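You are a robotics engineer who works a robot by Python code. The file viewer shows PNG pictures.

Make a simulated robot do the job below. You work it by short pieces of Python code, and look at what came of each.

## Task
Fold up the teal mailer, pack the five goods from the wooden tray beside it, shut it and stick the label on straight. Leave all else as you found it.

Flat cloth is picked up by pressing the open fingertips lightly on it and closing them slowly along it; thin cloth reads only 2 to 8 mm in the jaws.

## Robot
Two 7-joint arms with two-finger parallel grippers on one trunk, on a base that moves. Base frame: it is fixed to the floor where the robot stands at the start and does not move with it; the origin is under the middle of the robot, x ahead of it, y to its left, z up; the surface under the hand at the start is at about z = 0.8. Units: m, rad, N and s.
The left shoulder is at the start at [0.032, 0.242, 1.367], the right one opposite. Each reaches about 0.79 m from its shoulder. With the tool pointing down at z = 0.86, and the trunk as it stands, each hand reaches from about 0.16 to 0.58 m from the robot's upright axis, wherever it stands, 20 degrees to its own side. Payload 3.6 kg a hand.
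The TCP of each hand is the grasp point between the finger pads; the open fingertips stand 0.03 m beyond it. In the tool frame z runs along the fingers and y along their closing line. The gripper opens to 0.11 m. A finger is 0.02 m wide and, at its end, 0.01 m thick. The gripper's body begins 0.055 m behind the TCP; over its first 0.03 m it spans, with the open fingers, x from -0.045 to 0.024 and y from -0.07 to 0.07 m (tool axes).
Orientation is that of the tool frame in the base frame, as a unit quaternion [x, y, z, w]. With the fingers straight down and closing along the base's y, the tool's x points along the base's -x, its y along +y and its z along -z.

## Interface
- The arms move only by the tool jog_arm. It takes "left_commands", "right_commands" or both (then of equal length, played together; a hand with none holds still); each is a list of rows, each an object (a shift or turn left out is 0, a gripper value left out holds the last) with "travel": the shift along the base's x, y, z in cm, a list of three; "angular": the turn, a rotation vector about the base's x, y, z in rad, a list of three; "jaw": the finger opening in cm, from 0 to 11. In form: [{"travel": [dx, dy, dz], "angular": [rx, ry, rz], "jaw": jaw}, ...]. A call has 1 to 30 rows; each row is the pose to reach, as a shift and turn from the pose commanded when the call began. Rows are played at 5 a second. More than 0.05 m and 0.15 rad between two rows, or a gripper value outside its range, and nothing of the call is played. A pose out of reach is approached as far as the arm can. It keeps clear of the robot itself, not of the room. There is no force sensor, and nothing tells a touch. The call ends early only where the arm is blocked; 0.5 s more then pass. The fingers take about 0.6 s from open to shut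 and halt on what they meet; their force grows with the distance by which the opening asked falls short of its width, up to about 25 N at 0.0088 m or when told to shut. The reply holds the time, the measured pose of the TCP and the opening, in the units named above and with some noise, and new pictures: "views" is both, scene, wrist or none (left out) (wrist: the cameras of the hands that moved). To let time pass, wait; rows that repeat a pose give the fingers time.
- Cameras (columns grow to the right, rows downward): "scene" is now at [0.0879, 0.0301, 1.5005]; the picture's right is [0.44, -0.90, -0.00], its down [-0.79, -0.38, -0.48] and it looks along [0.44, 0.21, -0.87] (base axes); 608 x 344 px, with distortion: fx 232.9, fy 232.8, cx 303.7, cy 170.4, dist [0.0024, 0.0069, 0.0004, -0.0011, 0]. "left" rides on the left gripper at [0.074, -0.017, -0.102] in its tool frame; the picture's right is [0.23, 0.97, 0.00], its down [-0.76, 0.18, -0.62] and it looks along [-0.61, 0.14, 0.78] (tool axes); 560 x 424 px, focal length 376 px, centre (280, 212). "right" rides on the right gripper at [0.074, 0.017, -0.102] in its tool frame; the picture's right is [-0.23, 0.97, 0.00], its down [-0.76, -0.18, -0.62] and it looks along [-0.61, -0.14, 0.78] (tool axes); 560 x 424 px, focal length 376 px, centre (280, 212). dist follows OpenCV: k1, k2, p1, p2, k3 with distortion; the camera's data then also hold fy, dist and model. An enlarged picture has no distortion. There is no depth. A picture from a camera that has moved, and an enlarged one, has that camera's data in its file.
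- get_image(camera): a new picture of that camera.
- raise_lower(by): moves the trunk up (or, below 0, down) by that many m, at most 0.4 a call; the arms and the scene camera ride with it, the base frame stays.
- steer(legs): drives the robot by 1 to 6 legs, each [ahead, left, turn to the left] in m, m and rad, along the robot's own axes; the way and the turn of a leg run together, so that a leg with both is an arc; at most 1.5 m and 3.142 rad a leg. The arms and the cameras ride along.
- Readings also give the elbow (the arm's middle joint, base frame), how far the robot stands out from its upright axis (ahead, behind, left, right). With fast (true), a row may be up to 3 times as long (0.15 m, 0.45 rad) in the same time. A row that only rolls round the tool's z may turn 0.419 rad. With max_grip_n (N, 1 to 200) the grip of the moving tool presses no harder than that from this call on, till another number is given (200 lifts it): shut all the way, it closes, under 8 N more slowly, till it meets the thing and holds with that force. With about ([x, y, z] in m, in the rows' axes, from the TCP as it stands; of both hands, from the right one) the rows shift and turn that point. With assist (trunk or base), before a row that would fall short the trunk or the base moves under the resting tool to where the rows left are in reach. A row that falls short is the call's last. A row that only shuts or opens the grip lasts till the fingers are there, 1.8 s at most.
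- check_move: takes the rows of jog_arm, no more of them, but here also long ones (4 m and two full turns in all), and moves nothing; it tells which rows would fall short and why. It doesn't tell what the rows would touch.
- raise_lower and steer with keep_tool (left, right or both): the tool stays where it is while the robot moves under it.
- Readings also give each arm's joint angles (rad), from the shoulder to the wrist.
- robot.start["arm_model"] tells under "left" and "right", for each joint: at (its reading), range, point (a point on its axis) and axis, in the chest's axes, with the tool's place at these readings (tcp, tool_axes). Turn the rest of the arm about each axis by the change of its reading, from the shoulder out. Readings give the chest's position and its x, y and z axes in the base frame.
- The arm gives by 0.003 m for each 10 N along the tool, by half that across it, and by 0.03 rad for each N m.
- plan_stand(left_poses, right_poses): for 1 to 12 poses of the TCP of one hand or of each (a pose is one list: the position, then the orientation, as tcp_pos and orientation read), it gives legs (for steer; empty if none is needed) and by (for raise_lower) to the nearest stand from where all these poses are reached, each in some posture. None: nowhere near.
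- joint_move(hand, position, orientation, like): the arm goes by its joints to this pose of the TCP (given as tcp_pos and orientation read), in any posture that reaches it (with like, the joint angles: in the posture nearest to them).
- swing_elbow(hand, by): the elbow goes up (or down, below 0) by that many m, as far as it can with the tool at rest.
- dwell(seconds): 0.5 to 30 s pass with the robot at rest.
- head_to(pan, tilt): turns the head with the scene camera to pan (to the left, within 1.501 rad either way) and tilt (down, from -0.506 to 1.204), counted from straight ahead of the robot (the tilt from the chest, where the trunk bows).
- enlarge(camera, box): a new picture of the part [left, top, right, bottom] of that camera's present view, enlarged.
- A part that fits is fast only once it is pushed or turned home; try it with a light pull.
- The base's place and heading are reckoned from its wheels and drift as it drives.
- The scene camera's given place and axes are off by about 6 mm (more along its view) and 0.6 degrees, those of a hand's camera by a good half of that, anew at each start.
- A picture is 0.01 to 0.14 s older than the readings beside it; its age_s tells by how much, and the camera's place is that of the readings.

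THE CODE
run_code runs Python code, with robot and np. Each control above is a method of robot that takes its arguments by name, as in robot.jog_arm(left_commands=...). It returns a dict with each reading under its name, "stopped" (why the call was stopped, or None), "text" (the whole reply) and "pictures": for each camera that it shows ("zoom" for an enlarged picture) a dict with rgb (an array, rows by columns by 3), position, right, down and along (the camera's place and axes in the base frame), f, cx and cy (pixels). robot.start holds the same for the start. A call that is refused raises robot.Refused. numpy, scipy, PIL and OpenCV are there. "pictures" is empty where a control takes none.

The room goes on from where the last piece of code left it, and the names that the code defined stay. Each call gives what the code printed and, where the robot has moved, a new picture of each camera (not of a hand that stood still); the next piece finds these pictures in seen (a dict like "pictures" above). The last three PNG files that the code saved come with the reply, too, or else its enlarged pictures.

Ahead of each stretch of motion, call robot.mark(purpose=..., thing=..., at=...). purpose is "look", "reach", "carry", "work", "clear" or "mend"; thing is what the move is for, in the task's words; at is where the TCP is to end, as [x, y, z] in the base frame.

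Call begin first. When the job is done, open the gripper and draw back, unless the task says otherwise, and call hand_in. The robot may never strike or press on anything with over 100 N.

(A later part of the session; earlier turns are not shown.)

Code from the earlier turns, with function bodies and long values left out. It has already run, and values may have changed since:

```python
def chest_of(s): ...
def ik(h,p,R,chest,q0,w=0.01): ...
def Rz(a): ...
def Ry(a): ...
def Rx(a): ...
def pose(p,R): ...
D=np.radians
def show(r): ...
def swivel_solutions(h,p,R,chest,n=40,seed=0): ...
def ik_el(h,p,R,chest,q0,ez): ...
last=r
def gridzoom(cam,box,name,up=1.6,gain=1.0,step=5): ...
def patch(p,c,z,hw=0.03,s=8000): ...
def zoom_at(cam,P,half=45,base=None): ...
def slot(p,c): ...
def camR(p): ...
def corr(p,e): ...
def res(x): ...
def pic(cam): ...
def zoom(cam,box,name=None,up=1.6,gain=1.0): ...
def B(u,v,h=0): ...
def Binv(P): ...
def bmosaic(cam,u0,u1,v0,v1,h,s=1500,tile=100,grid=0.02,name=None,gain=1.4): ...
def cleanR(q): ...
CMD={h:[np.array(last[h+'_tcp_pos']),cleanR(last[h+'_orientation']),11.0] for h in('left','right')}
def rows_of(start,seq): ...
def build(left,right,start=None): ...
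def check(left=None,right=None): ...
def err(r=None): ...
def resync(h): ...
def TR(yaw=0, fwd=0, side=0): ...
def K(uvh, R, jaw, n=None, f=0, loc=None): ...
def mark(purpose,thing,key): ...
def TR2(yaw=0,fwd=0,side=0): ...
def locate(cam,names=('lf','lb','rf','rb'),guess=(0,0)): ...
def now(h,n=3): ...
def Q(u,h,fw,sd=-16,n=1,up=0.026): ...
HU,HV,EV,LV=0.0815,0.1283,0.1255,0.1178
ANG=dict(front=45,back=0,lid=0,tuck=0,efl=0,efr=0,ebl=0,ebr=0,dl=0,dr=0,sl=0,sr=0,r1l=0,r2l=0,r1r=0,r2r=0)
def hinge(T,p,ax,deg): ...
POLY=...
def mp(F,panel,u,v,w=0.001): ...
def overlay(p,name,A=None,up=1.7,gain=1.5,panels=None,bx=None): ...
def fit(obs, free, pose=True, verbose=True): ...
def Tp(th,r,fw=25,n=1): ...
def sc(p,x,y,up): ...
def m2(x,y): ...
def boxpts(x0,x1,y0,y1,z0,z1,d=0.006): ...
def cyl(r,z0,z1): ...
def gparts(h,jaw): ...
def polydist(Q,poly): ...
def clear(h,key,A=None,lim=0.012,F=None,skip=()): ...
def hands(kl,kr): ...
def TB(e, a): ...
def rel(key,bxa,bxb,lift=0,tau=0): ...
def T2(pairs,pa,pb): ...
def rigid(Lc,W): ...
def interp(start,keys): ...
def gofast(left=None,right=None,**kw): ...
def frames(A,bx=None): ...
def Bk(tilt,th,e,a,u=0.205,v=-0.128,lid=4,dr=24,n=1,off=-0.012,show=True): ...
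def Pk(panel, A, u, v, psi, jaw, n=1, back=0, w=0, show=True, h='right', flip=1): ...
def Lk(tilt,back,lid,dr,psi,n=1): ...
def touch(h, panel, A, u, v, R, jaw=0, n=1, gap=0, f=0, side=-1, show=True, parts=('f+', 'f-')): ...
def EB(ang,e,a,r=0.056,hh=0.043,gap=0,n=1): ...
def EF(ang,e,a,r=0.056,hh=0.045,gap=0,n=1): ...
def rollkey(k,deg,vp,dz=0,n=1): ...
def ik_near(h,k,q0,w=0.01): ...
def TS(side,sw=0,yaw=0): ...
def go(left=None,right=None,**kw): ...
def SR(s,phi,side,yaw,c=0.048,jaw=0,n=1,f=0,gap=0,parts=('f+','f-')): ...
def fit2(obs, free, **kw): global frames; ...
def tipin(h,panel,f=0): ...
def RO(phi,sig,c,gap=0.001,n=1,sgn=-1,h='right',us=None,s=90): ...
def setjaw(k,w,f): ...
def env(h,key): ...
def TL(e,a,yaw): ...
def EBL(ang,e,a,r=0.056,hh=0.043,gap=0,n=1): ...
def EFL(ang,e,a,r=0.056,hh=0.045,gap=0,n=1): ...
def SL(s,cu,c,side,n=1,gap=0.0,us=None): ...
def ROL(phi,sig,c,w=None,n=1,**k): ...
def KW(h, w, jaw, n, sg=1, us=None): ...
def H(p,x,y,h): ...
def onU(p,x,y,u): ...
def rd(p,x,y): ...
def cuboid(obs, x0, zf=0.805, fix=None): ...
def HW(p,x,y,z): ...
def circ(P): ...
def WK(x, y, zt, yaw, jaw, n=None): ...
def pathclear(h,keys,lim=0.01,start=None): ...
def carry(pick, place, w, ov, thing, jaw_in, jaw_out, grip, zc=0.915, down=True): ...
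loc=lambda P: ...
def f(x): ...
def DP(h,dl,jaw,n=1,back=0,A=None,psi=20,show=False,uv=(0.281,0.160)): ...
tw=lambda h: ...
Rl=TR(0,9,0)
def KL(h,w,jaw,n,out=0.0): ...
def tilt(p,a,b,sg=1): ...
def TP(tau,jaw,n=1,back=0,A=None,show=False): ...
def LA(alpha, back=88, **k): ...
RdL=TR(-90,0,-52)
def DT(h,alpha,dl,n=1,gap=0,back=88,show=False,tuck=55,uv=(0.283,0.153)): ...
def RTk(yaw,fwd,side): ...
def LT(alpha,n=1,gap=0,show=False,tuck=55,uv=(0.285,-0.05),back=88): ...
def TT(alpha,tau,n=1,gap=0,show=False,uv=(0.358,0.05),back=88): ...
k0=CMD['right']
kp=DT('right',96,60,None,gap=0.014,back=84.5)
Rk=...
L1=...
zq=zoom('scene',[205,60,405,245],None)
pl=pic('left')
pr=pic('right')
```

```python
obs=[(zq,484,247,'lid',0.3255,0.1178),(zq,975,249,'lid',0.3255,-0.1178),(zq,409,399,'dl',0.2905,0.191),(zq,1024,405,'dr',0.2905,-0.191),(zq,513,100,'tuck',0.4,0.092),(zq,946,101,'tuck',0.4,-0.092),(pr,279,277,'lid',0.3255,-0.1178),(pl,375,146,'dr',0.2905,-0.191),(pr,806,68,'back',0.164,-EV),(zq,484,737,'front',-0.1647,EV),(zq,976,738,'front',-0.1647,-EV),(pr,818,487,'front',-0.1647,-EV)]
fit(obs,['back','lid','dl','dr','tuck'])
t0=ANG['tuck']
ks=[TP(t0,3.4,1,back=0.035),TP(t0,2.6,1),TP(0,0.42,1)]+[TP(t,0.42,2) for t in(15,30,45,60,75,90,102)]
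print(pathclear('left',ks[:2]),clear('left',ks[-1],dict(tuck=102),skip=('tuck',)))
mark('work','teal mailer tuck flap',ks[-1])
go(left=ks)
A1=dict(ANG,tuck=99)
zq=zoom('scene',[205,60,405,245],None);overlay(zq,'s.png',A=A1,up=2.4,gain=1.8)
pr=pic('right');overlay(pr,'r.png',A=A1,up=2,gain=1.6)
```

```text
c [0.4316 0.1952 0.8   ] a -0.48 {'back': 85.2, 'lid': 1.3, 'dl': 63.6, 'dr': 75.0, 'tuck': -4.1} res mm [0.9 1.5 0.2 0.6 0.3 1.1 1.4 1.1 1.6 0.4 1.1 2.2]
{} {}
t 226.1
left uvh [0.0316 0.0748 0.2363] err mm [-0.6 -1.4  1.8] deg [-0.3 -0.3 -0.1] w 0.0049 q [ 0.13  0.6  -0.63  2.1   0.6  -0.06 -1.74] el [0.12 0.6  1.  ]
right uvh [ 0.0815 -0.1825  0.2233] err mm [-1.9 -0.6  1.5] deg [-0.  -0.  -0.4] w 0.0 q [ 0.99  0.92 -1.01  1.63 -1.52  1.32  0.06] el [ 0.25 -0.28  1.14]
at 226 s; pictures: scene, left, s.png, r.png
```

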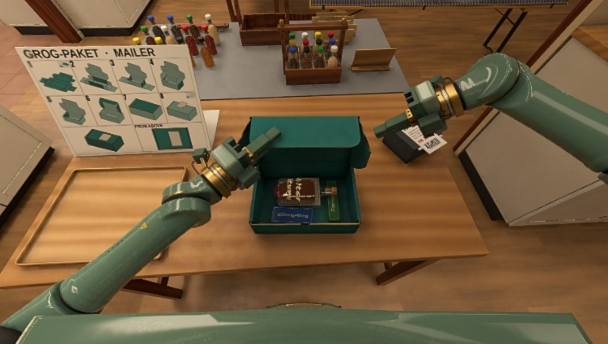

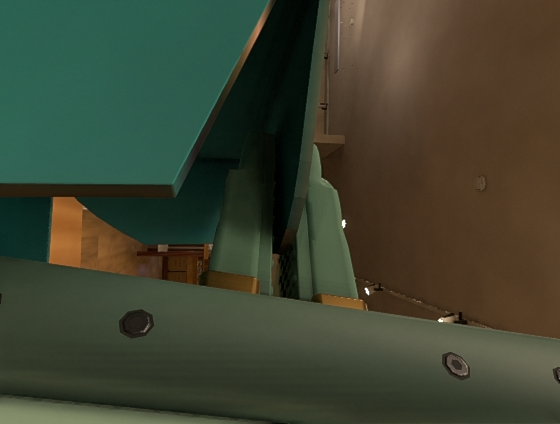

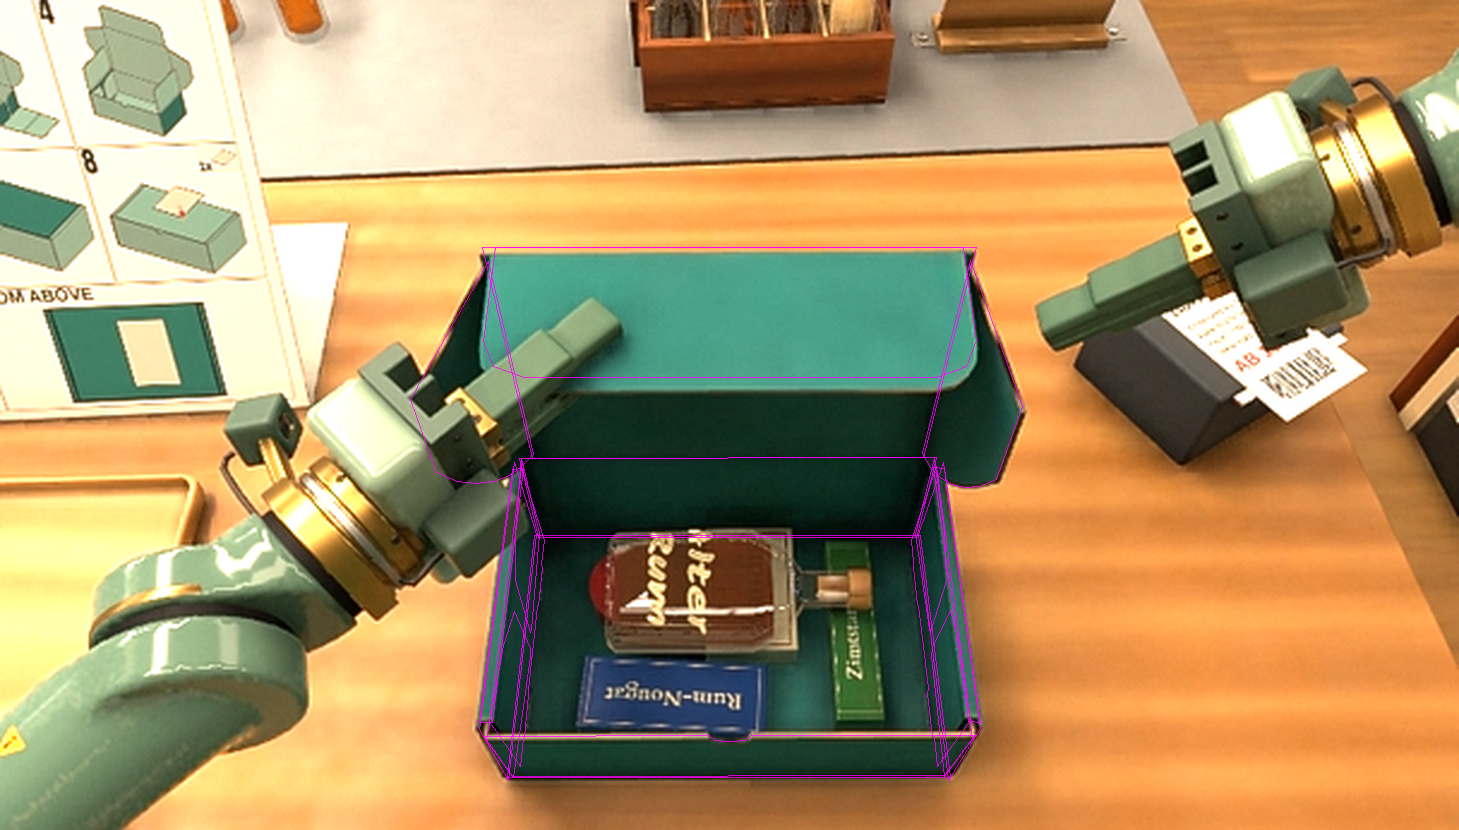

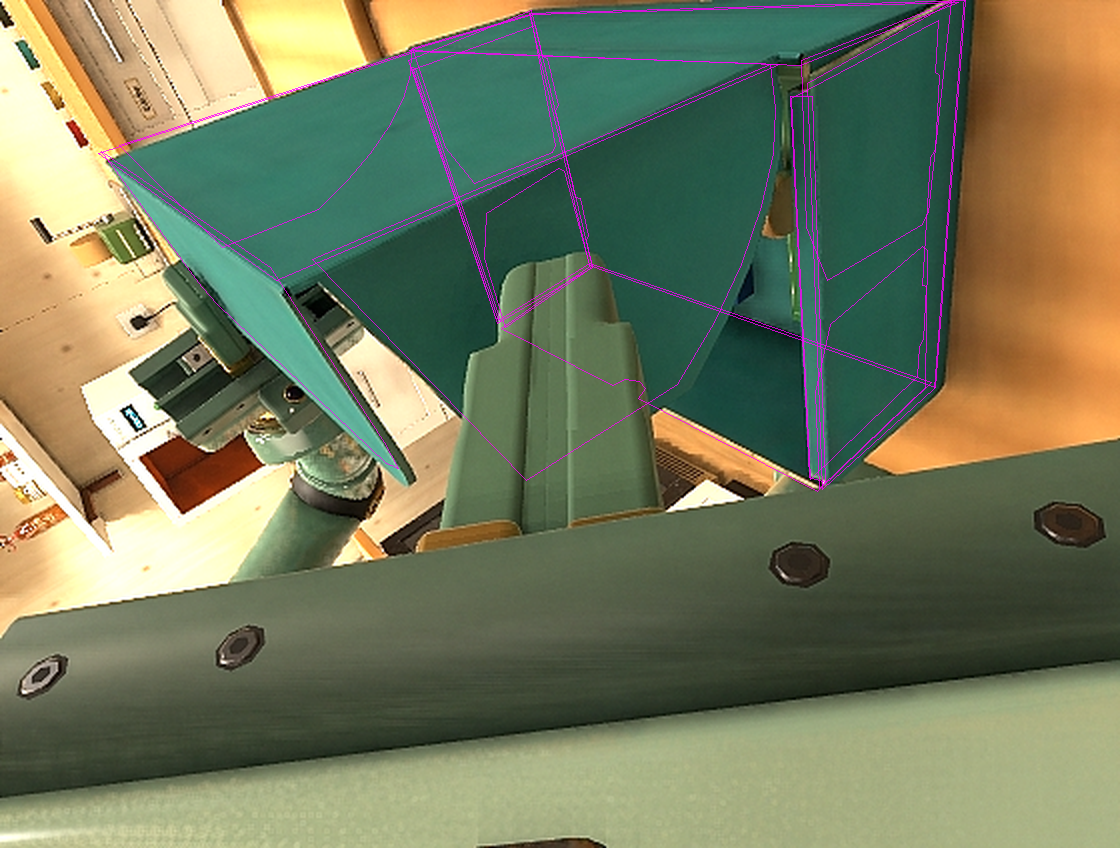

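```python
ANG.update(tuck=62,lid=1.8)
kp=DT('left',93,63.5,None,gap=0.012,back=85.2)
ks=[TP(88,1.6,2),TP(74,2.6,2,back=0.015),TP(66,2.6,2,back=0.06),K((0.025,0.155,0.27),TR(-90,22,-58),0,None),K((0.05,0.185,0.228),RdL,0,None),kp]
print(pathclear('left',ks[2:],start=list(ks[1][:3])))
check(left=ks)
mark('reach','teal mailer dust flaps',kp)
go(left=ks)
zq=zoom('scene',[205,60,405,245],None);overlay(zq,'s.png',up=2.4,gain=1.8)
pl=pic('left');overlay(pl,'l.png',up=2,gain=1.6);pr=pic('right');overlay(pr,'r.png',up=2,gain=1.6)
```

```text
{'f+:tuck': 3}
18 rows; every row is in reach
t 230.3
left uvh [0.0752 0.1767 0.2197] err mm [ 1.5 -1.2 -1.9] deg [-0.2 -0.1 -0. ] w 0.0004 q [ 0.73  0.73 -0.57  1.65  2.22 -1.64 -0.57] el [0.25 0.64 1.08]
right uvh [ 0.0816 -0.1823  0.2234] err mm [-1.8 -0.4  1.6] deg [-0.  -0.  -0.4] w 0.0 q [ 0.99  0.92 -1.01  1.63 -1.52  1.32  0.06] el [ 0.25 -0.28  1.14]
at 230 s; pictures: scene, left, s.png, l.png, r.png
```

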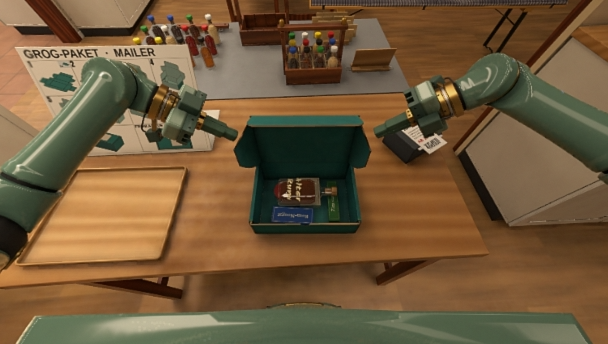

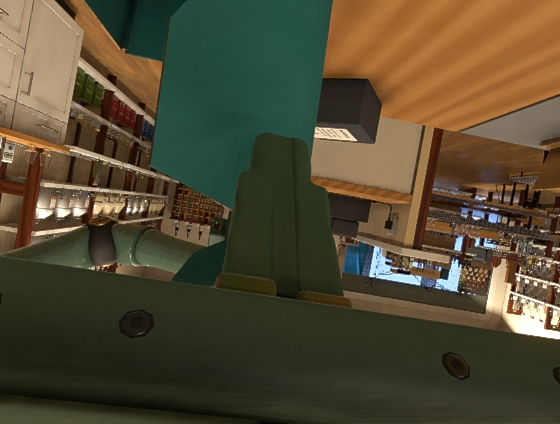

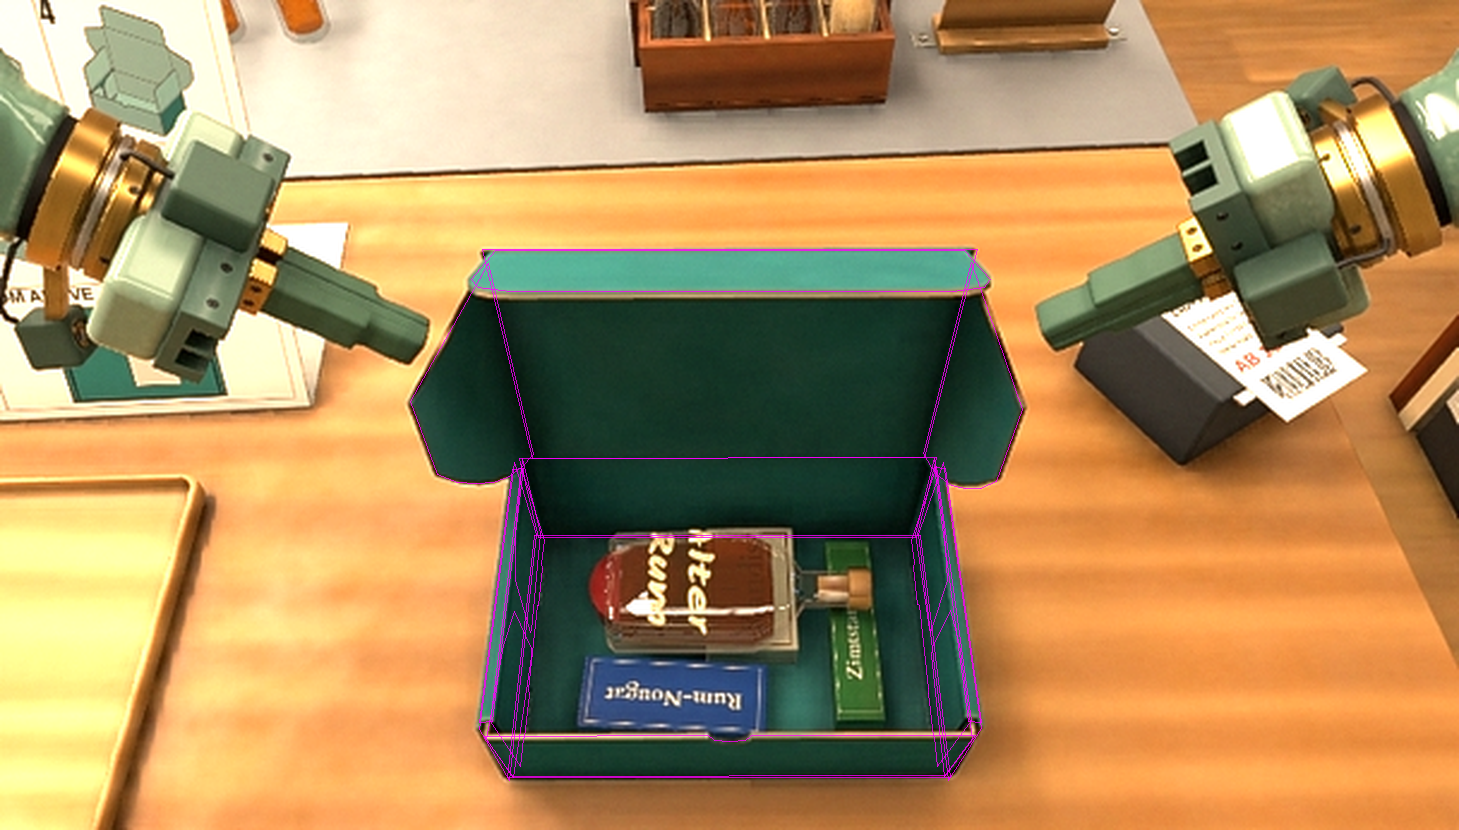

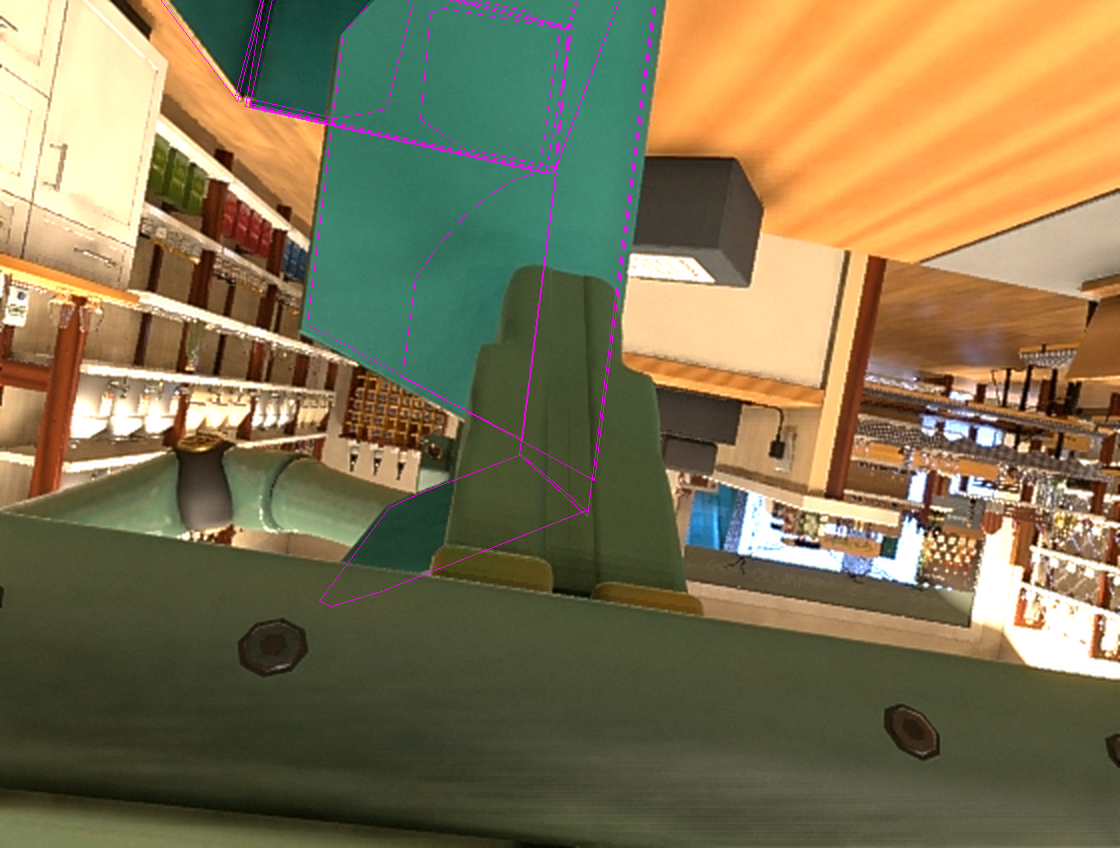

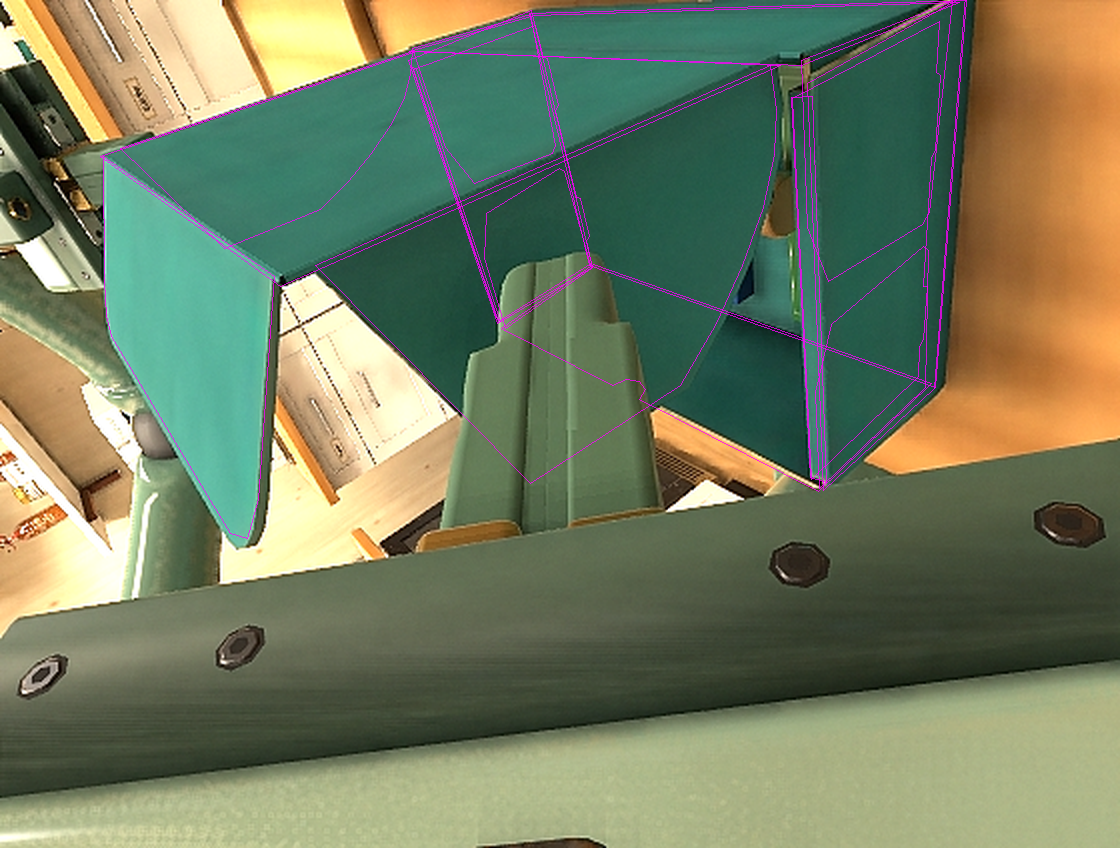

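```python
POLY['tuck']=[(0.402 if a==0.4 else (0.396 if a==0.394 else a),b) for a,b in POLY['tuck']]
uvD=(0.283,0.150)
def DD(h,al,dl,n=1,back=88,gap=0):return DT(h,al,dl,n,gap=gap,back=back,uv=uvD,tuck=62)
seq=[(93,64,85.2),(93,76,85.2),(93,88,85.2),(92.5,97,85.5),(86,97,87),(78,97,88),(70,96,88)]
L=[DD('left',a,d,1,b) for a,d,b in seq];Rk=[DD('right',a,max(d,75),1,b,gap=0.005 if d<70 else 0) for a,d,b in seq]
mark('work','teal mailer lid',L[-1])
go(left=L,right=Rk)
A1=dict(ANG,**LA(70,88,dl=96,dr=96))
zq=zoom('scene',[215,100,395,245],None);overlay(zq,'s.png',A=A1,up=2.4,gain=1.9)
pl=pic('left');overlay(pl,'l.png',A=A1,up=2,gain=1.6);pr=pic('right');overlay(pr,'r.png',A=A1,up=2,gain=1.6)
```

```text
t 232.1
left uvh [0.0131 0.1457 0.2012] err mm [ 0.2 -0.7 -1.3] deg [-0.3 -0.1  0.1] w 0.0004 q [ 0.54  0.77 -0.55  1.92  2.06 -1.5  -0.5 ] el [0.21 0.65 1.06]
right uvh [ 0.0101 -0.1493  0.2008] err mm [-2.5 -2.9 -1.7] deg [-0.2  0.2 -0.6] w 0.0 q [ 0.84  1.01 -1.02  1.94 -1.59  1.1   0.29] el [ 0.22 -0.29  1.13]
at 232 s; pictures: scene, right, left, s.png, l.png, r.png
```

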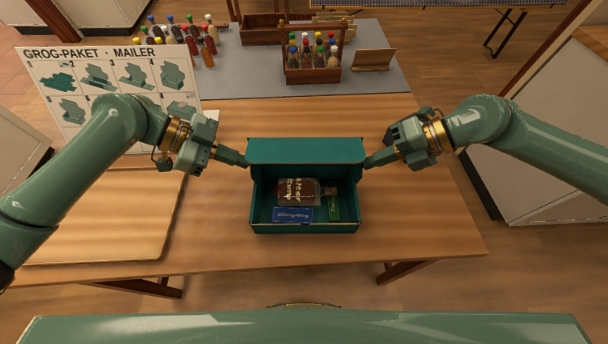

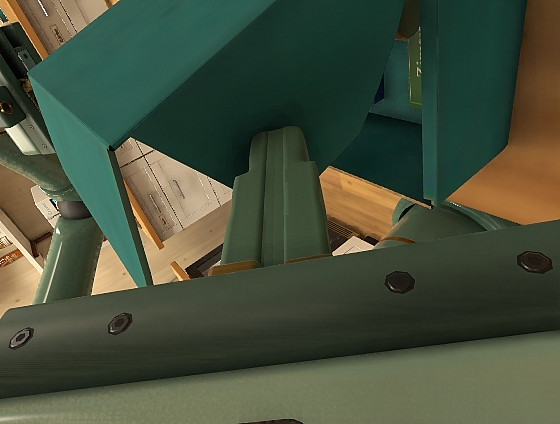

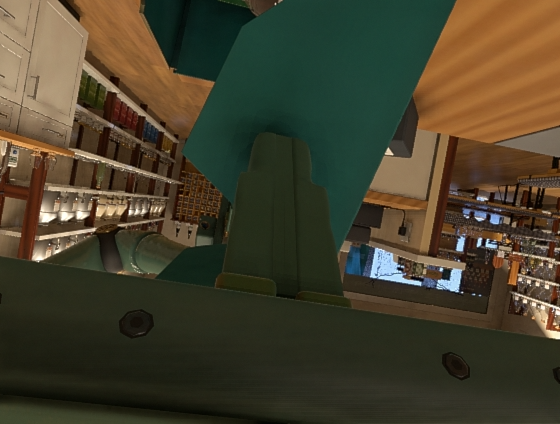

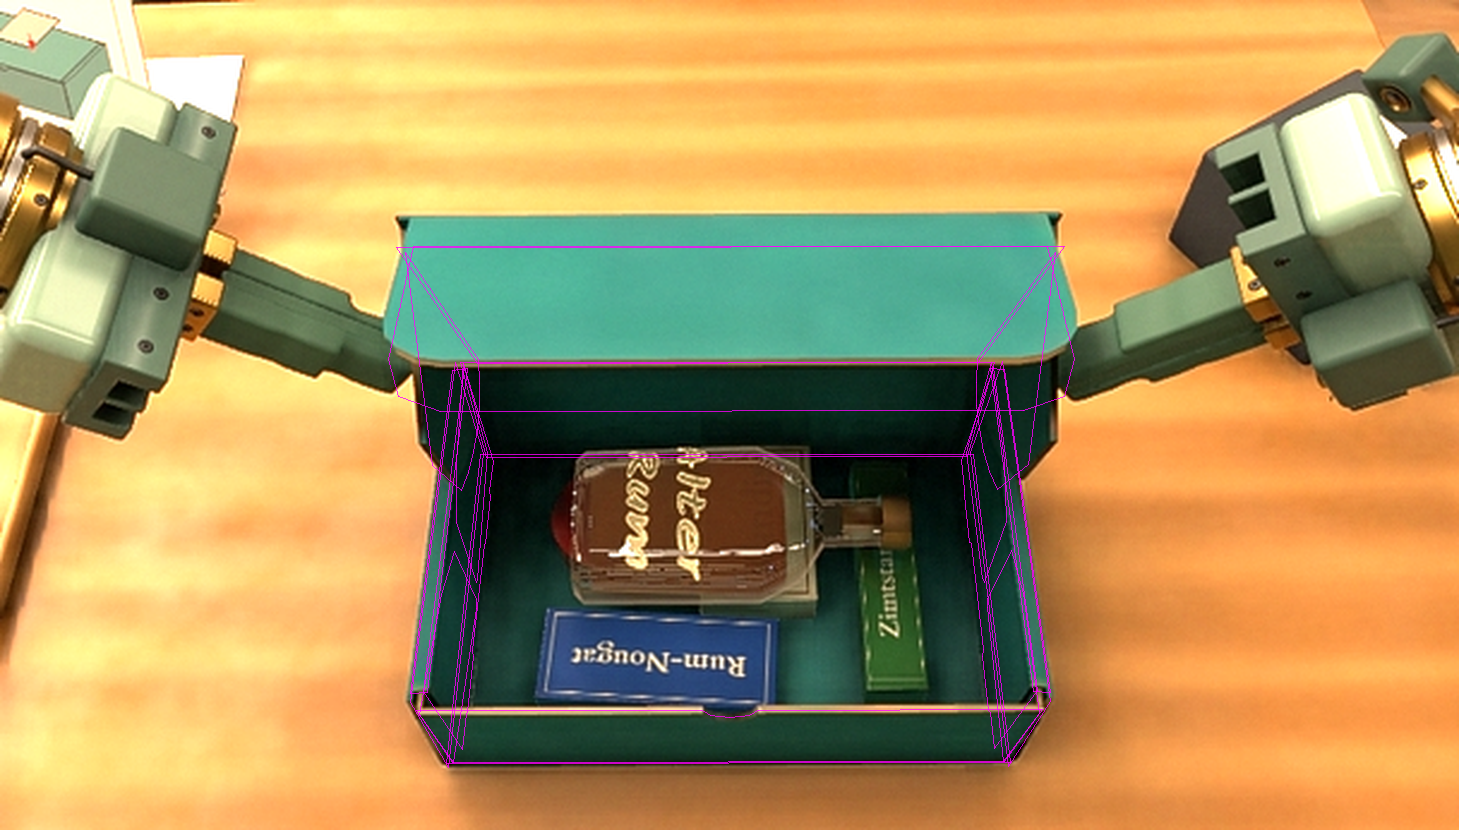

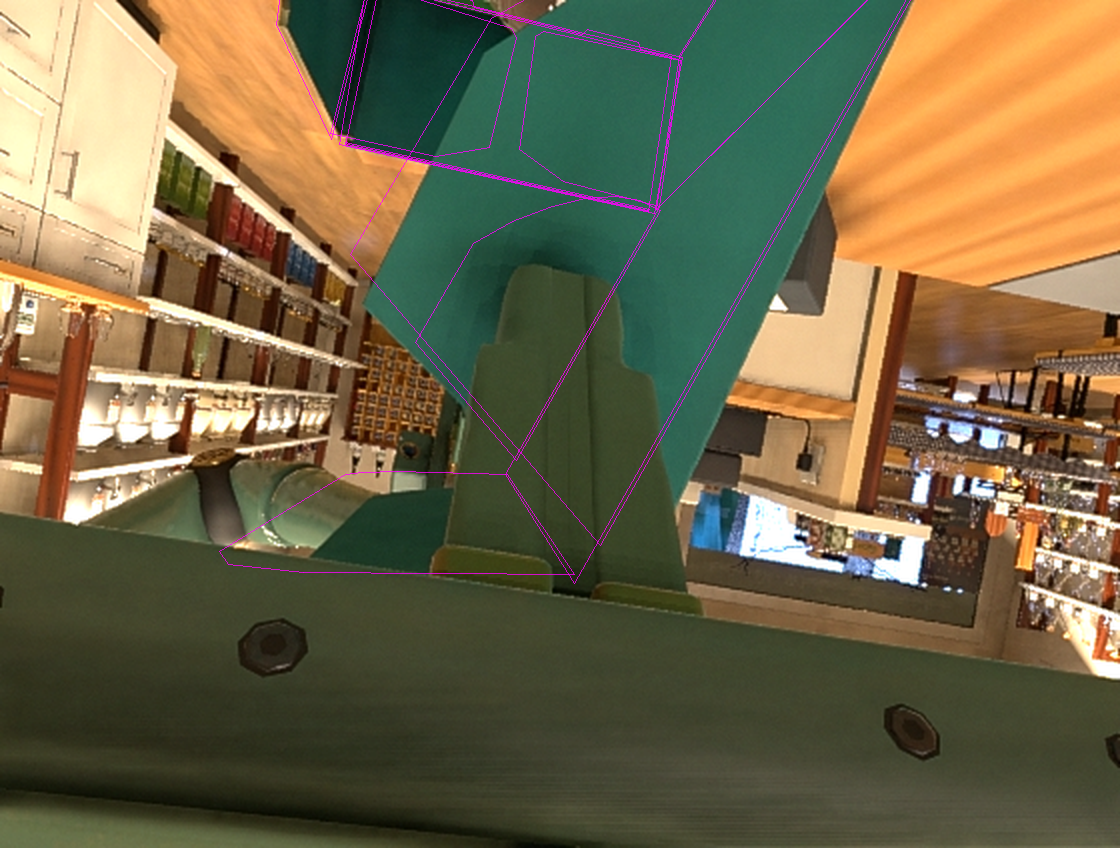

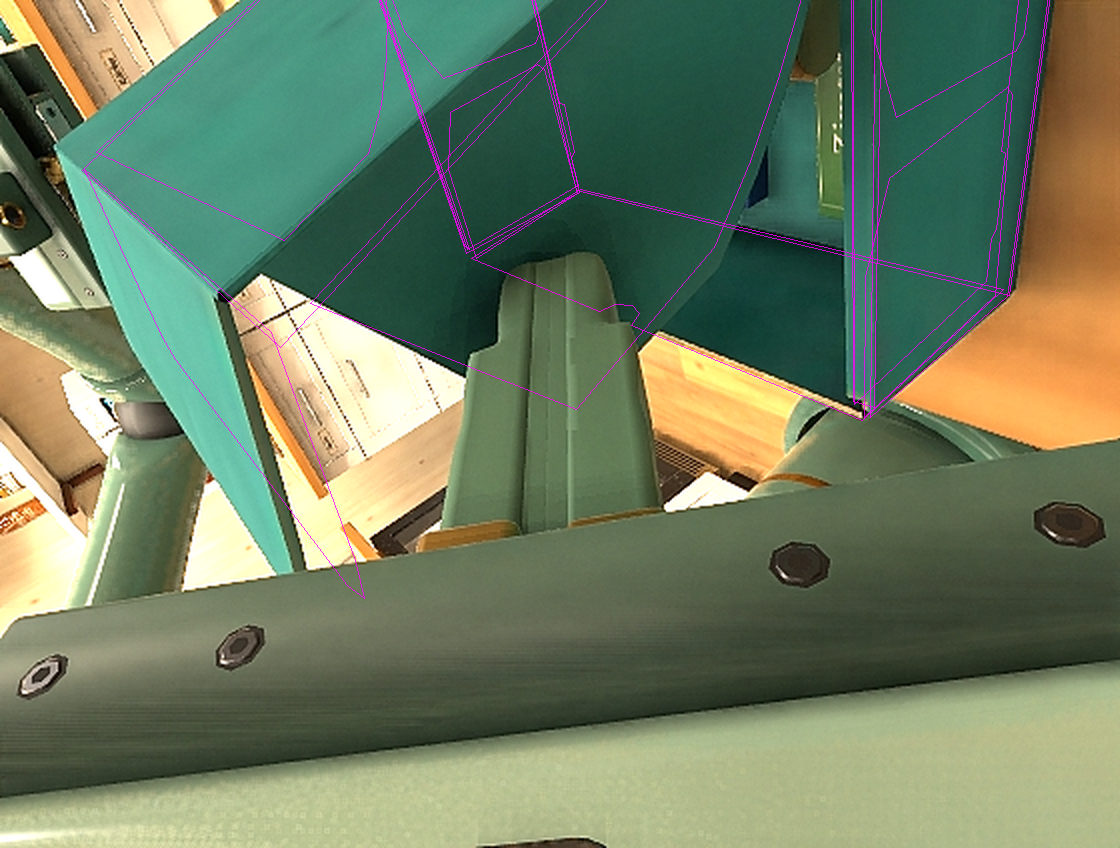

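```python
ANG.update(LA(75,88,dl=92,dr=90))
obs=[(zq,398,217,'lid',0.3255,0.1178),(zq,1060,214,'lid',0.3255,-0.1178),(pl,365,301,'dl',0.2905,0.191),(pl,480,55,'dl',0.234,0.191),(pr,222,296,'lid',0.3255,-0.1178),(pr,58,150,'lid',0.3255,0.1178),(pr,722,265,'dr',0.234,-0.191),(zq,418,711,'front',-0.1647,EV),(zq,1044,709,'front',-0.1647,-EV),(pr,863,413,'front',-0.1647,-EV),(zq,1054,442,'dr',0.2905,-0.191),(zq,419,442,'dl',0.2905,0.191)]
fit(obs,['back','lid','dl','dr']);print('alpha',180-ANG['back']-ANG['lid'])
z1=zoom('scene',[240,155,280,200],'a.png',up=2.2,gain=2.8)
z2=zoom('scene',[330,155,370,200],'b.png',up=2.2,gain=2.8)
F=frames(ANG)
for h,nm in(('left','dl'),('right','dr')):
    T=F[nm];tip=np.array(last[h+'_tcp_pos'])+CMD[h][1]@[0,0,.03];print(h,(T[:3,:3].T@(tip-T[:3,3])).round(4))
```

```text
c [0.4323 0.1955 0.8   ] a -0.14 {'back': 90.7, 'lid': 14.2, 'dl': 93.7, 'dr': 89.0} res mm [0.9 0.7 0.4 1.3 1.2 1.  1.  0.4 1.2 1.4 1.6 0.5]
alpha 75.02707464482744
left [ 0.2773  0.157  -0.0065]
right [ 0.278  -0.1617 -0.0074]
at 232 s; pictures: a.png, b.png
```

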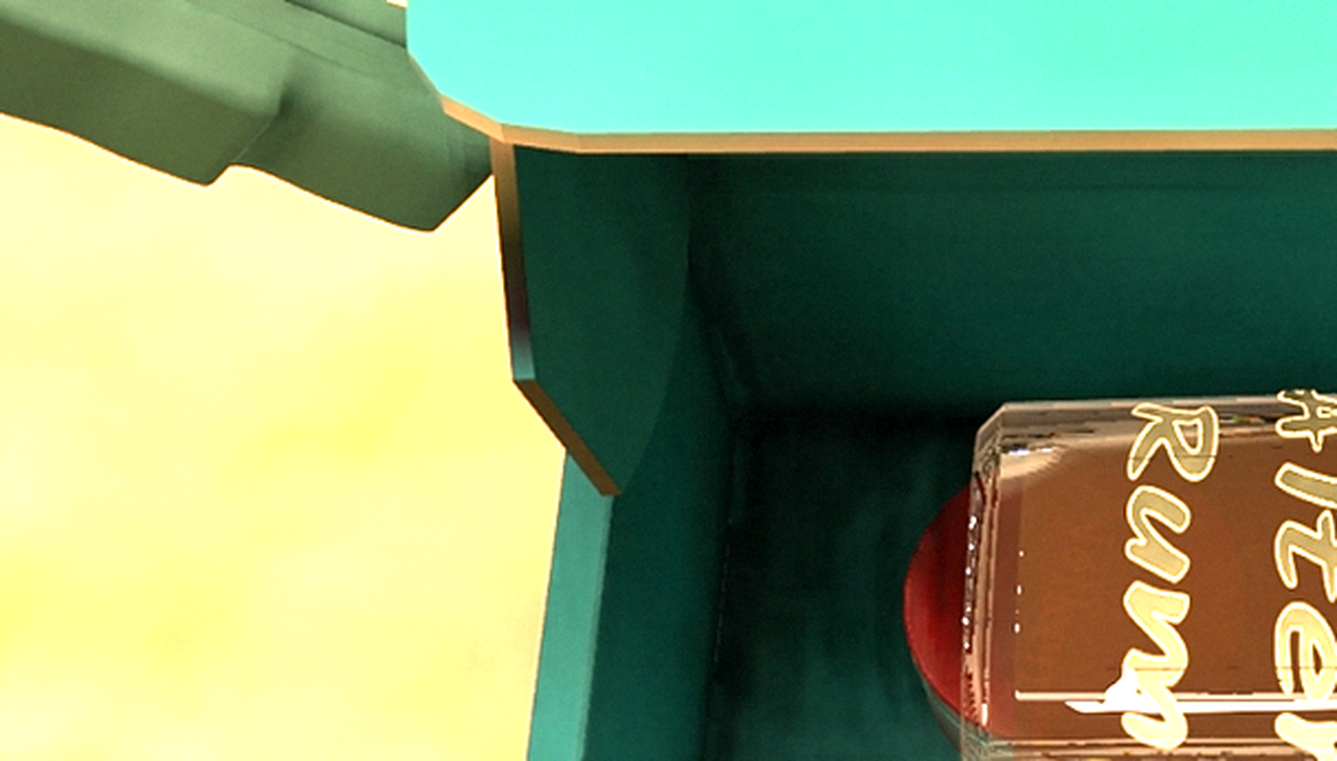

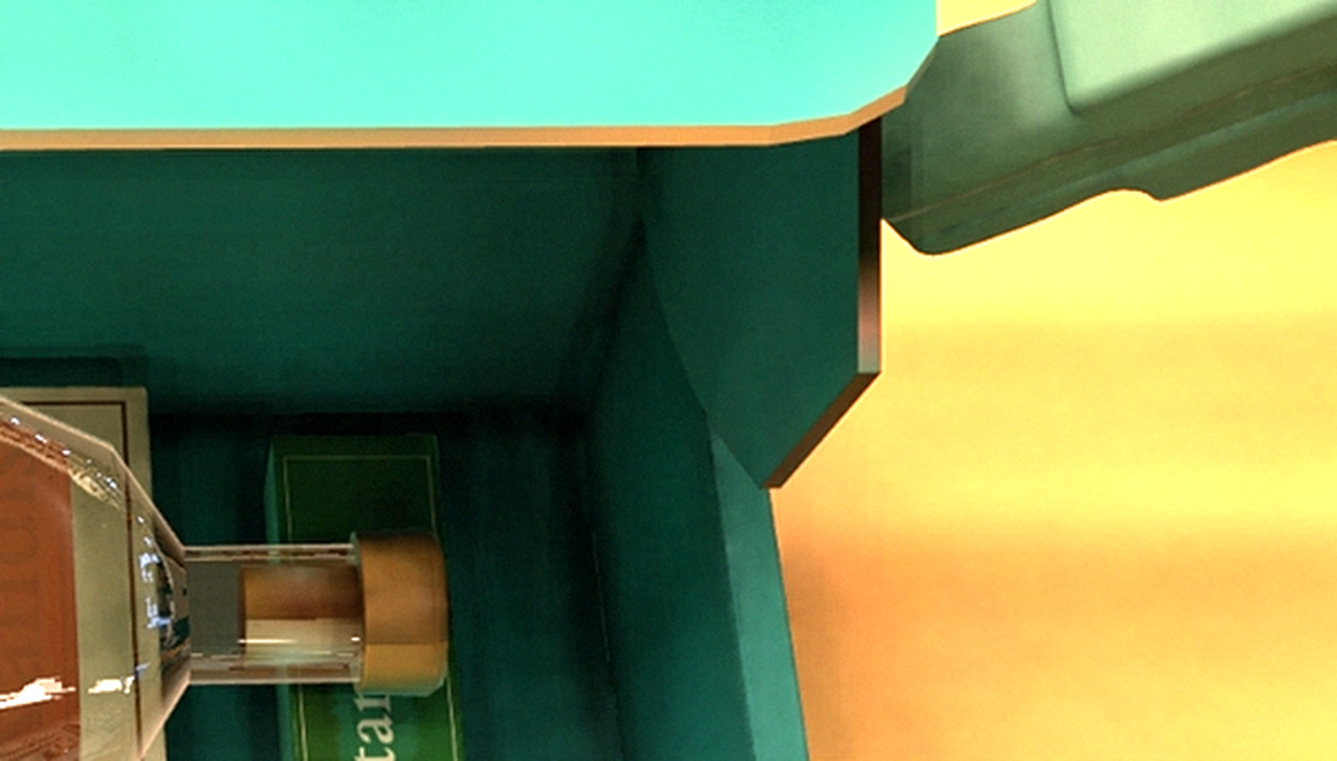

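```python
def aroundhinge(h,deg,dv,n=1,k=None):
    k=k or CMD[h];tip=Binv(k[0]+k[1]@[0,0,.03]);o=np.array([0.0805,0,0.0835])
    q=o+Ry(D(-deg))@(tip-o)+[0,dv,0];return K(tuple(q),k[1],0,n)
L=[aroundhinge('left',2,-0.0015)]+[aroundhinge('left',d,-0.002) for d in(9,16,23,30,36)]
Rk=[aroundhinge('right',2,0.004)]+[aroundhinge('right',d,0.005) for d in(9,16,23,30,36)]
print(Binv(L[-1][0]+L[-1][1]@[0,0,.03]))
mark('work','teal mailer lid',L[-1])
go(left=L,right=Rk)
A1=dict(ANG,**LA(42,90.5,dl=95,dr=95))
zq=zoom('scene',[215,120,395,265],None);overlay(zq,'s.png',A=A1,up=2.4,gain=1.6)
pl=pic('left');overlay(pl,'l.png',A=A1,up=2,gain=1.8);pr=pic('right');overlay(pr,'r.png',A=A1,up=2,gain=1.8)
```

```text
[-0.03338966  0.1204601   0.12500209]
t 233.8
left uvh [-0.0331  0.1433  0.1421] err mm [-0.  -0.8 -1.4] deg [-0.3  0.  -0.1] w 0.0004 q [ 0.32  0.78 -0.53  1.98  1.94 -1.38 -0.64] el [0.16 0.65 1.04]
right uvh [-0.0374 -0.1434  0.1431] err mm [-2.5 -1.7  0.5] deg [-0.   0.2 -0.3] w 0.0 q [ 0.67  1.04 -1.06  2.   -1.63  0.93  0.28] el [ 0.19 -0.3   1.12]
at 234 s; pictures: scene, right, left, s.png, l.png, r.png
```

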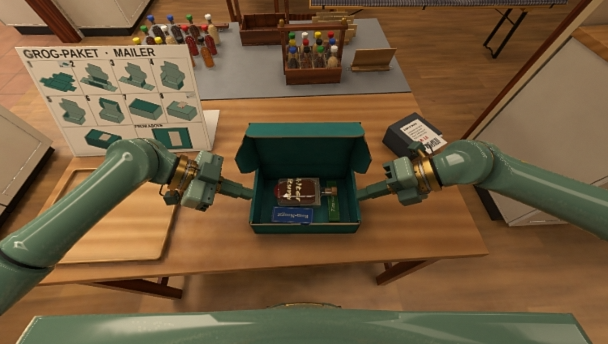

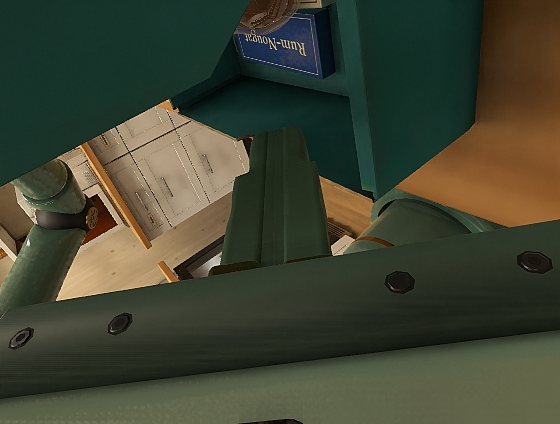

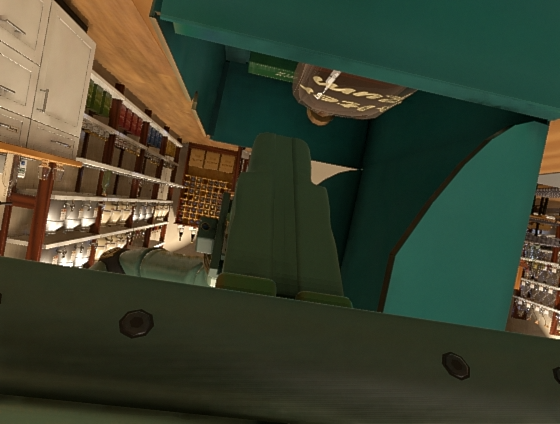

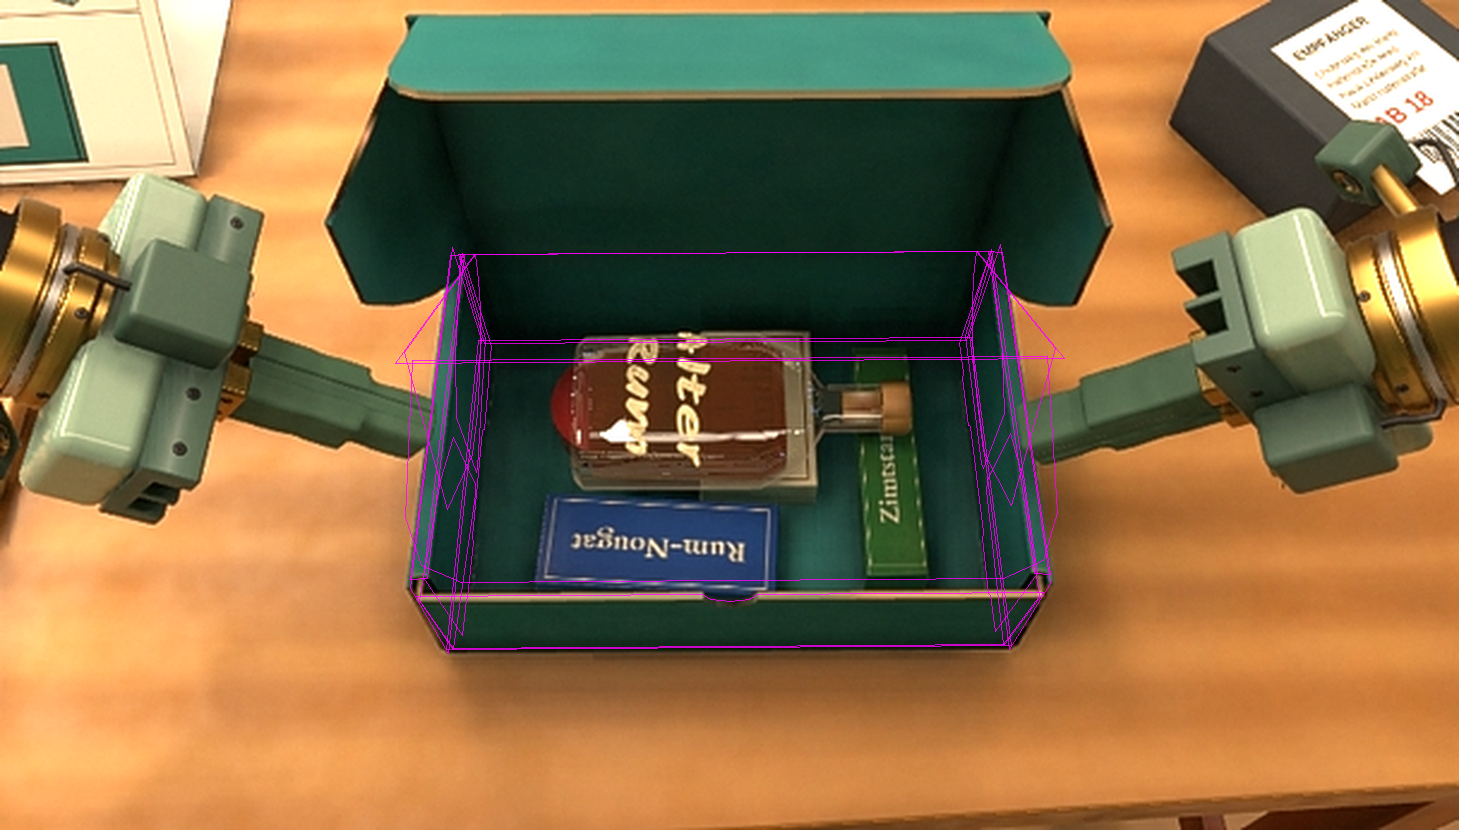

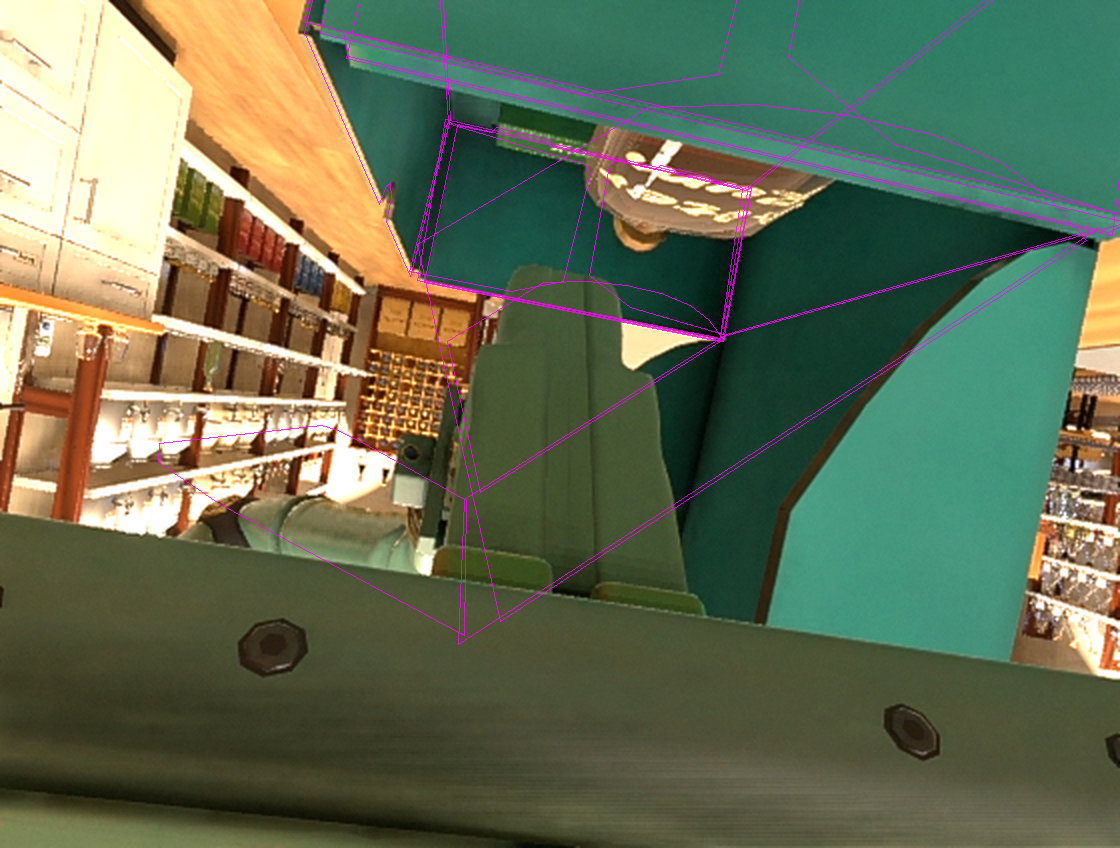

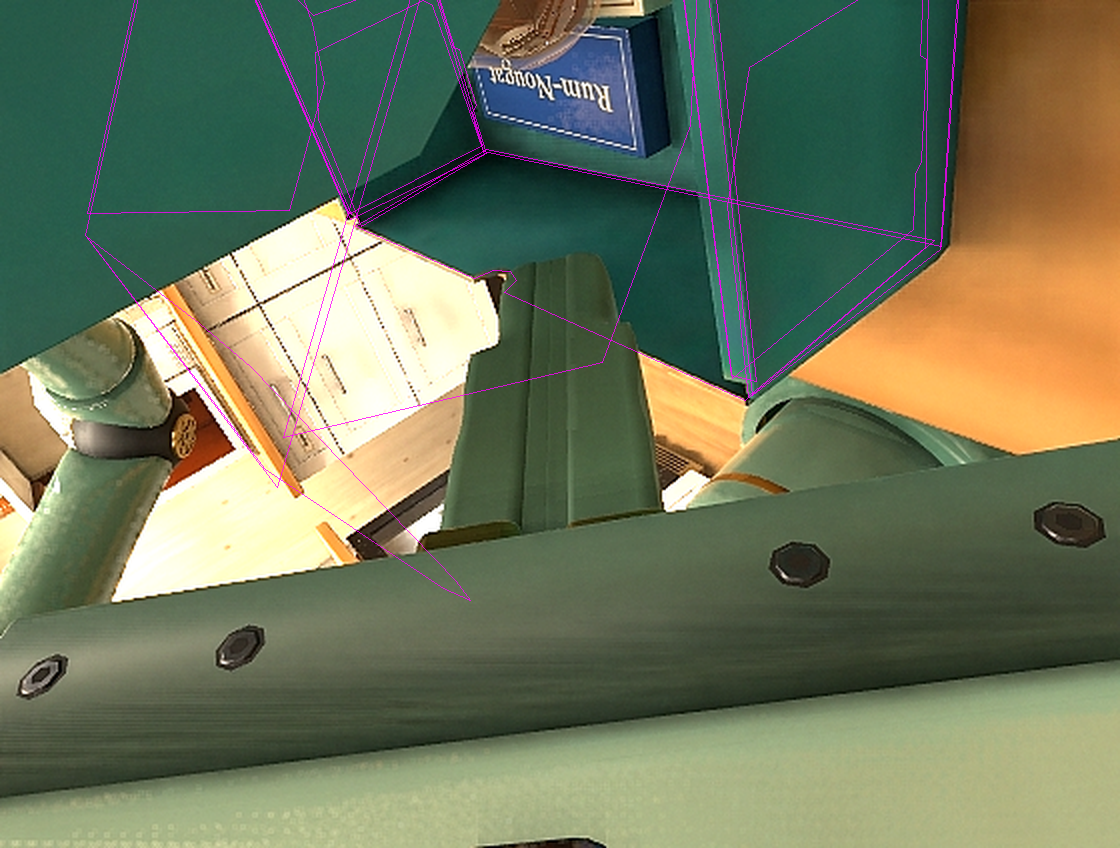

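```python
ANG.update(LA(86,87,dl=64,dr=75))
obs=[(zq,406,17,'lid',0.3255,0.1178),(zq,1049,13,'lid',0.3255,-0.1178),(zq,327,222,'dl',0.2905,0.191),(zq,1111,225,'dr',0.2905,-0.191),(zq,362,302,'dl',0.234,0.191),(zq,1077,303,'dr',0.234,-0.191),(pl,781,510,'dl',0.234,0.191),(pr,415,156,'dr',0.234,-0.191),(zq,418,597,'front',-0.1647,EV),(zq,1044,594,'front',-0.1647,-EV),(zq,440,96,'tuck',0.402,0.092)]
fit(obs[:7]+obs[8:],['back','lid','dl','dr','tuck']);al0=180-ANG['back']-ANG['lid'];print('alpha',al0)
Rv=TR(-235,-8,38);print(Rv.round(2))
from scipy.optimize import fsolve
def VB(alpha,dr,w,n=1,back=90,a=0.292,gl=0.0,gf=0.0,show=False,R=None,tuck=62):
    R=Rv if R is None else R
    A=dict(ANG,**LA(alpha,back,dr=dr,tuck=tuck));F=frames(A);G=gparts('right',w)
    rear,front=('f-','f+') if R[0,1]<0 else('f+','f-');sf=1 if front=='f+' else -1
    def pen(p,part,panel):
        T=F[panel];L=(G[part]@R.T+p-T[:3,3])@T[:3,:3];m=polydist(L[:,:2],POLY[panel])<0.001
        return L[m,2].max()+0.0011 if m.any() else L[:,2].max()
    p=mp(F,'dr',a,-0.1178-0.6*w/100,-0.006)-R@[0,sf*w/200,0.03]
    M=np.array([F['lid'][:3,2],F['dr'][:3,2],F['lid'][:3,0]])
    for i in range(6):p=p-np.linalg.solve(M,[pen(p,rear,'lid')+gl,pen(p,front,'dr')+gf,0])
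    k=(p,R,w,n)
    if show:
        inl=lambda pan,s:(F[pan][:3,:3].T@(p+R@[0,s*w/200,.03]-F[pan][:3,3])).round(3)
        print(alpha,dr,'front tip',inl('dr',sf),'rear tip',inl('lid',-sf),{x:y for x,y in clear('right',k,A).items() if x not in(front+':dr',rear+':lid')})
    return k
for al,dr in((al0,75),(al0,98),(70,98),(50,98),(33,95),(21,92),(15,92)):VB(al,dr,4.2,show=True)
```

```text
c [0.4319 0.1953 0.8   ] a -0.12 {'back': 92.0, 'lid': -1.2, 'dl': 67.4, 'dr': 73.7, 'tuck': 62.5} res mm [0.5 0.8 0.1 0.7 0.9 0.8 0.7 0.5 0.4 0. ]
alpha 89.13431268662667
[[ 0.57 -0.81 -0.14]
 [-0.6  -0.52  0.61]
 [-0.57 -0.26 -0.78]]
89.13431268662667 75 front tip [ 0.292 -0.149 -0.008] rear tip [ 0.303 -0.112 -0.007] {'f-:tuck': 6, 'f-:dr': 4}
89.13431268662667 98 front tip [ 0.292 -0.145 -0.006] rear tip [ 0.303 -0.098 -0.007] {'f-:tuck': 3, 'f-:dr': 11}
70 98 front tip [ 0.292 -0.148 -0.007] rear tip [ 0.291 -0.098 -0.004] {}
50 98 front tip [ 0.292 -0.149 -0.007] rear tip [ 0.279 -0.098 -0.002] {'f-:dr': 10}
33 95 front tip [ 0.292 -0.142 -0.007] rear tip [ 0.269 -0.101 -0.003] {'f-:dr': 8}
21 92 front tip [ 0.292 -0.136 -0.007] rear tip [ 0.264 -0.102 -0.004] {'f+:lid': 9, 'f-:dr': 7}
15 92 front tip [ 0.292 -0.132 -0.007] rear tip [ 0.262 -0.103 -0.005] {'f+:lid': 6, 'f+:sr': 10, 'f+:r1r': 10, 'f-:dr': 7}
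at 234 s; pictures: none, as the robot has not moved
```

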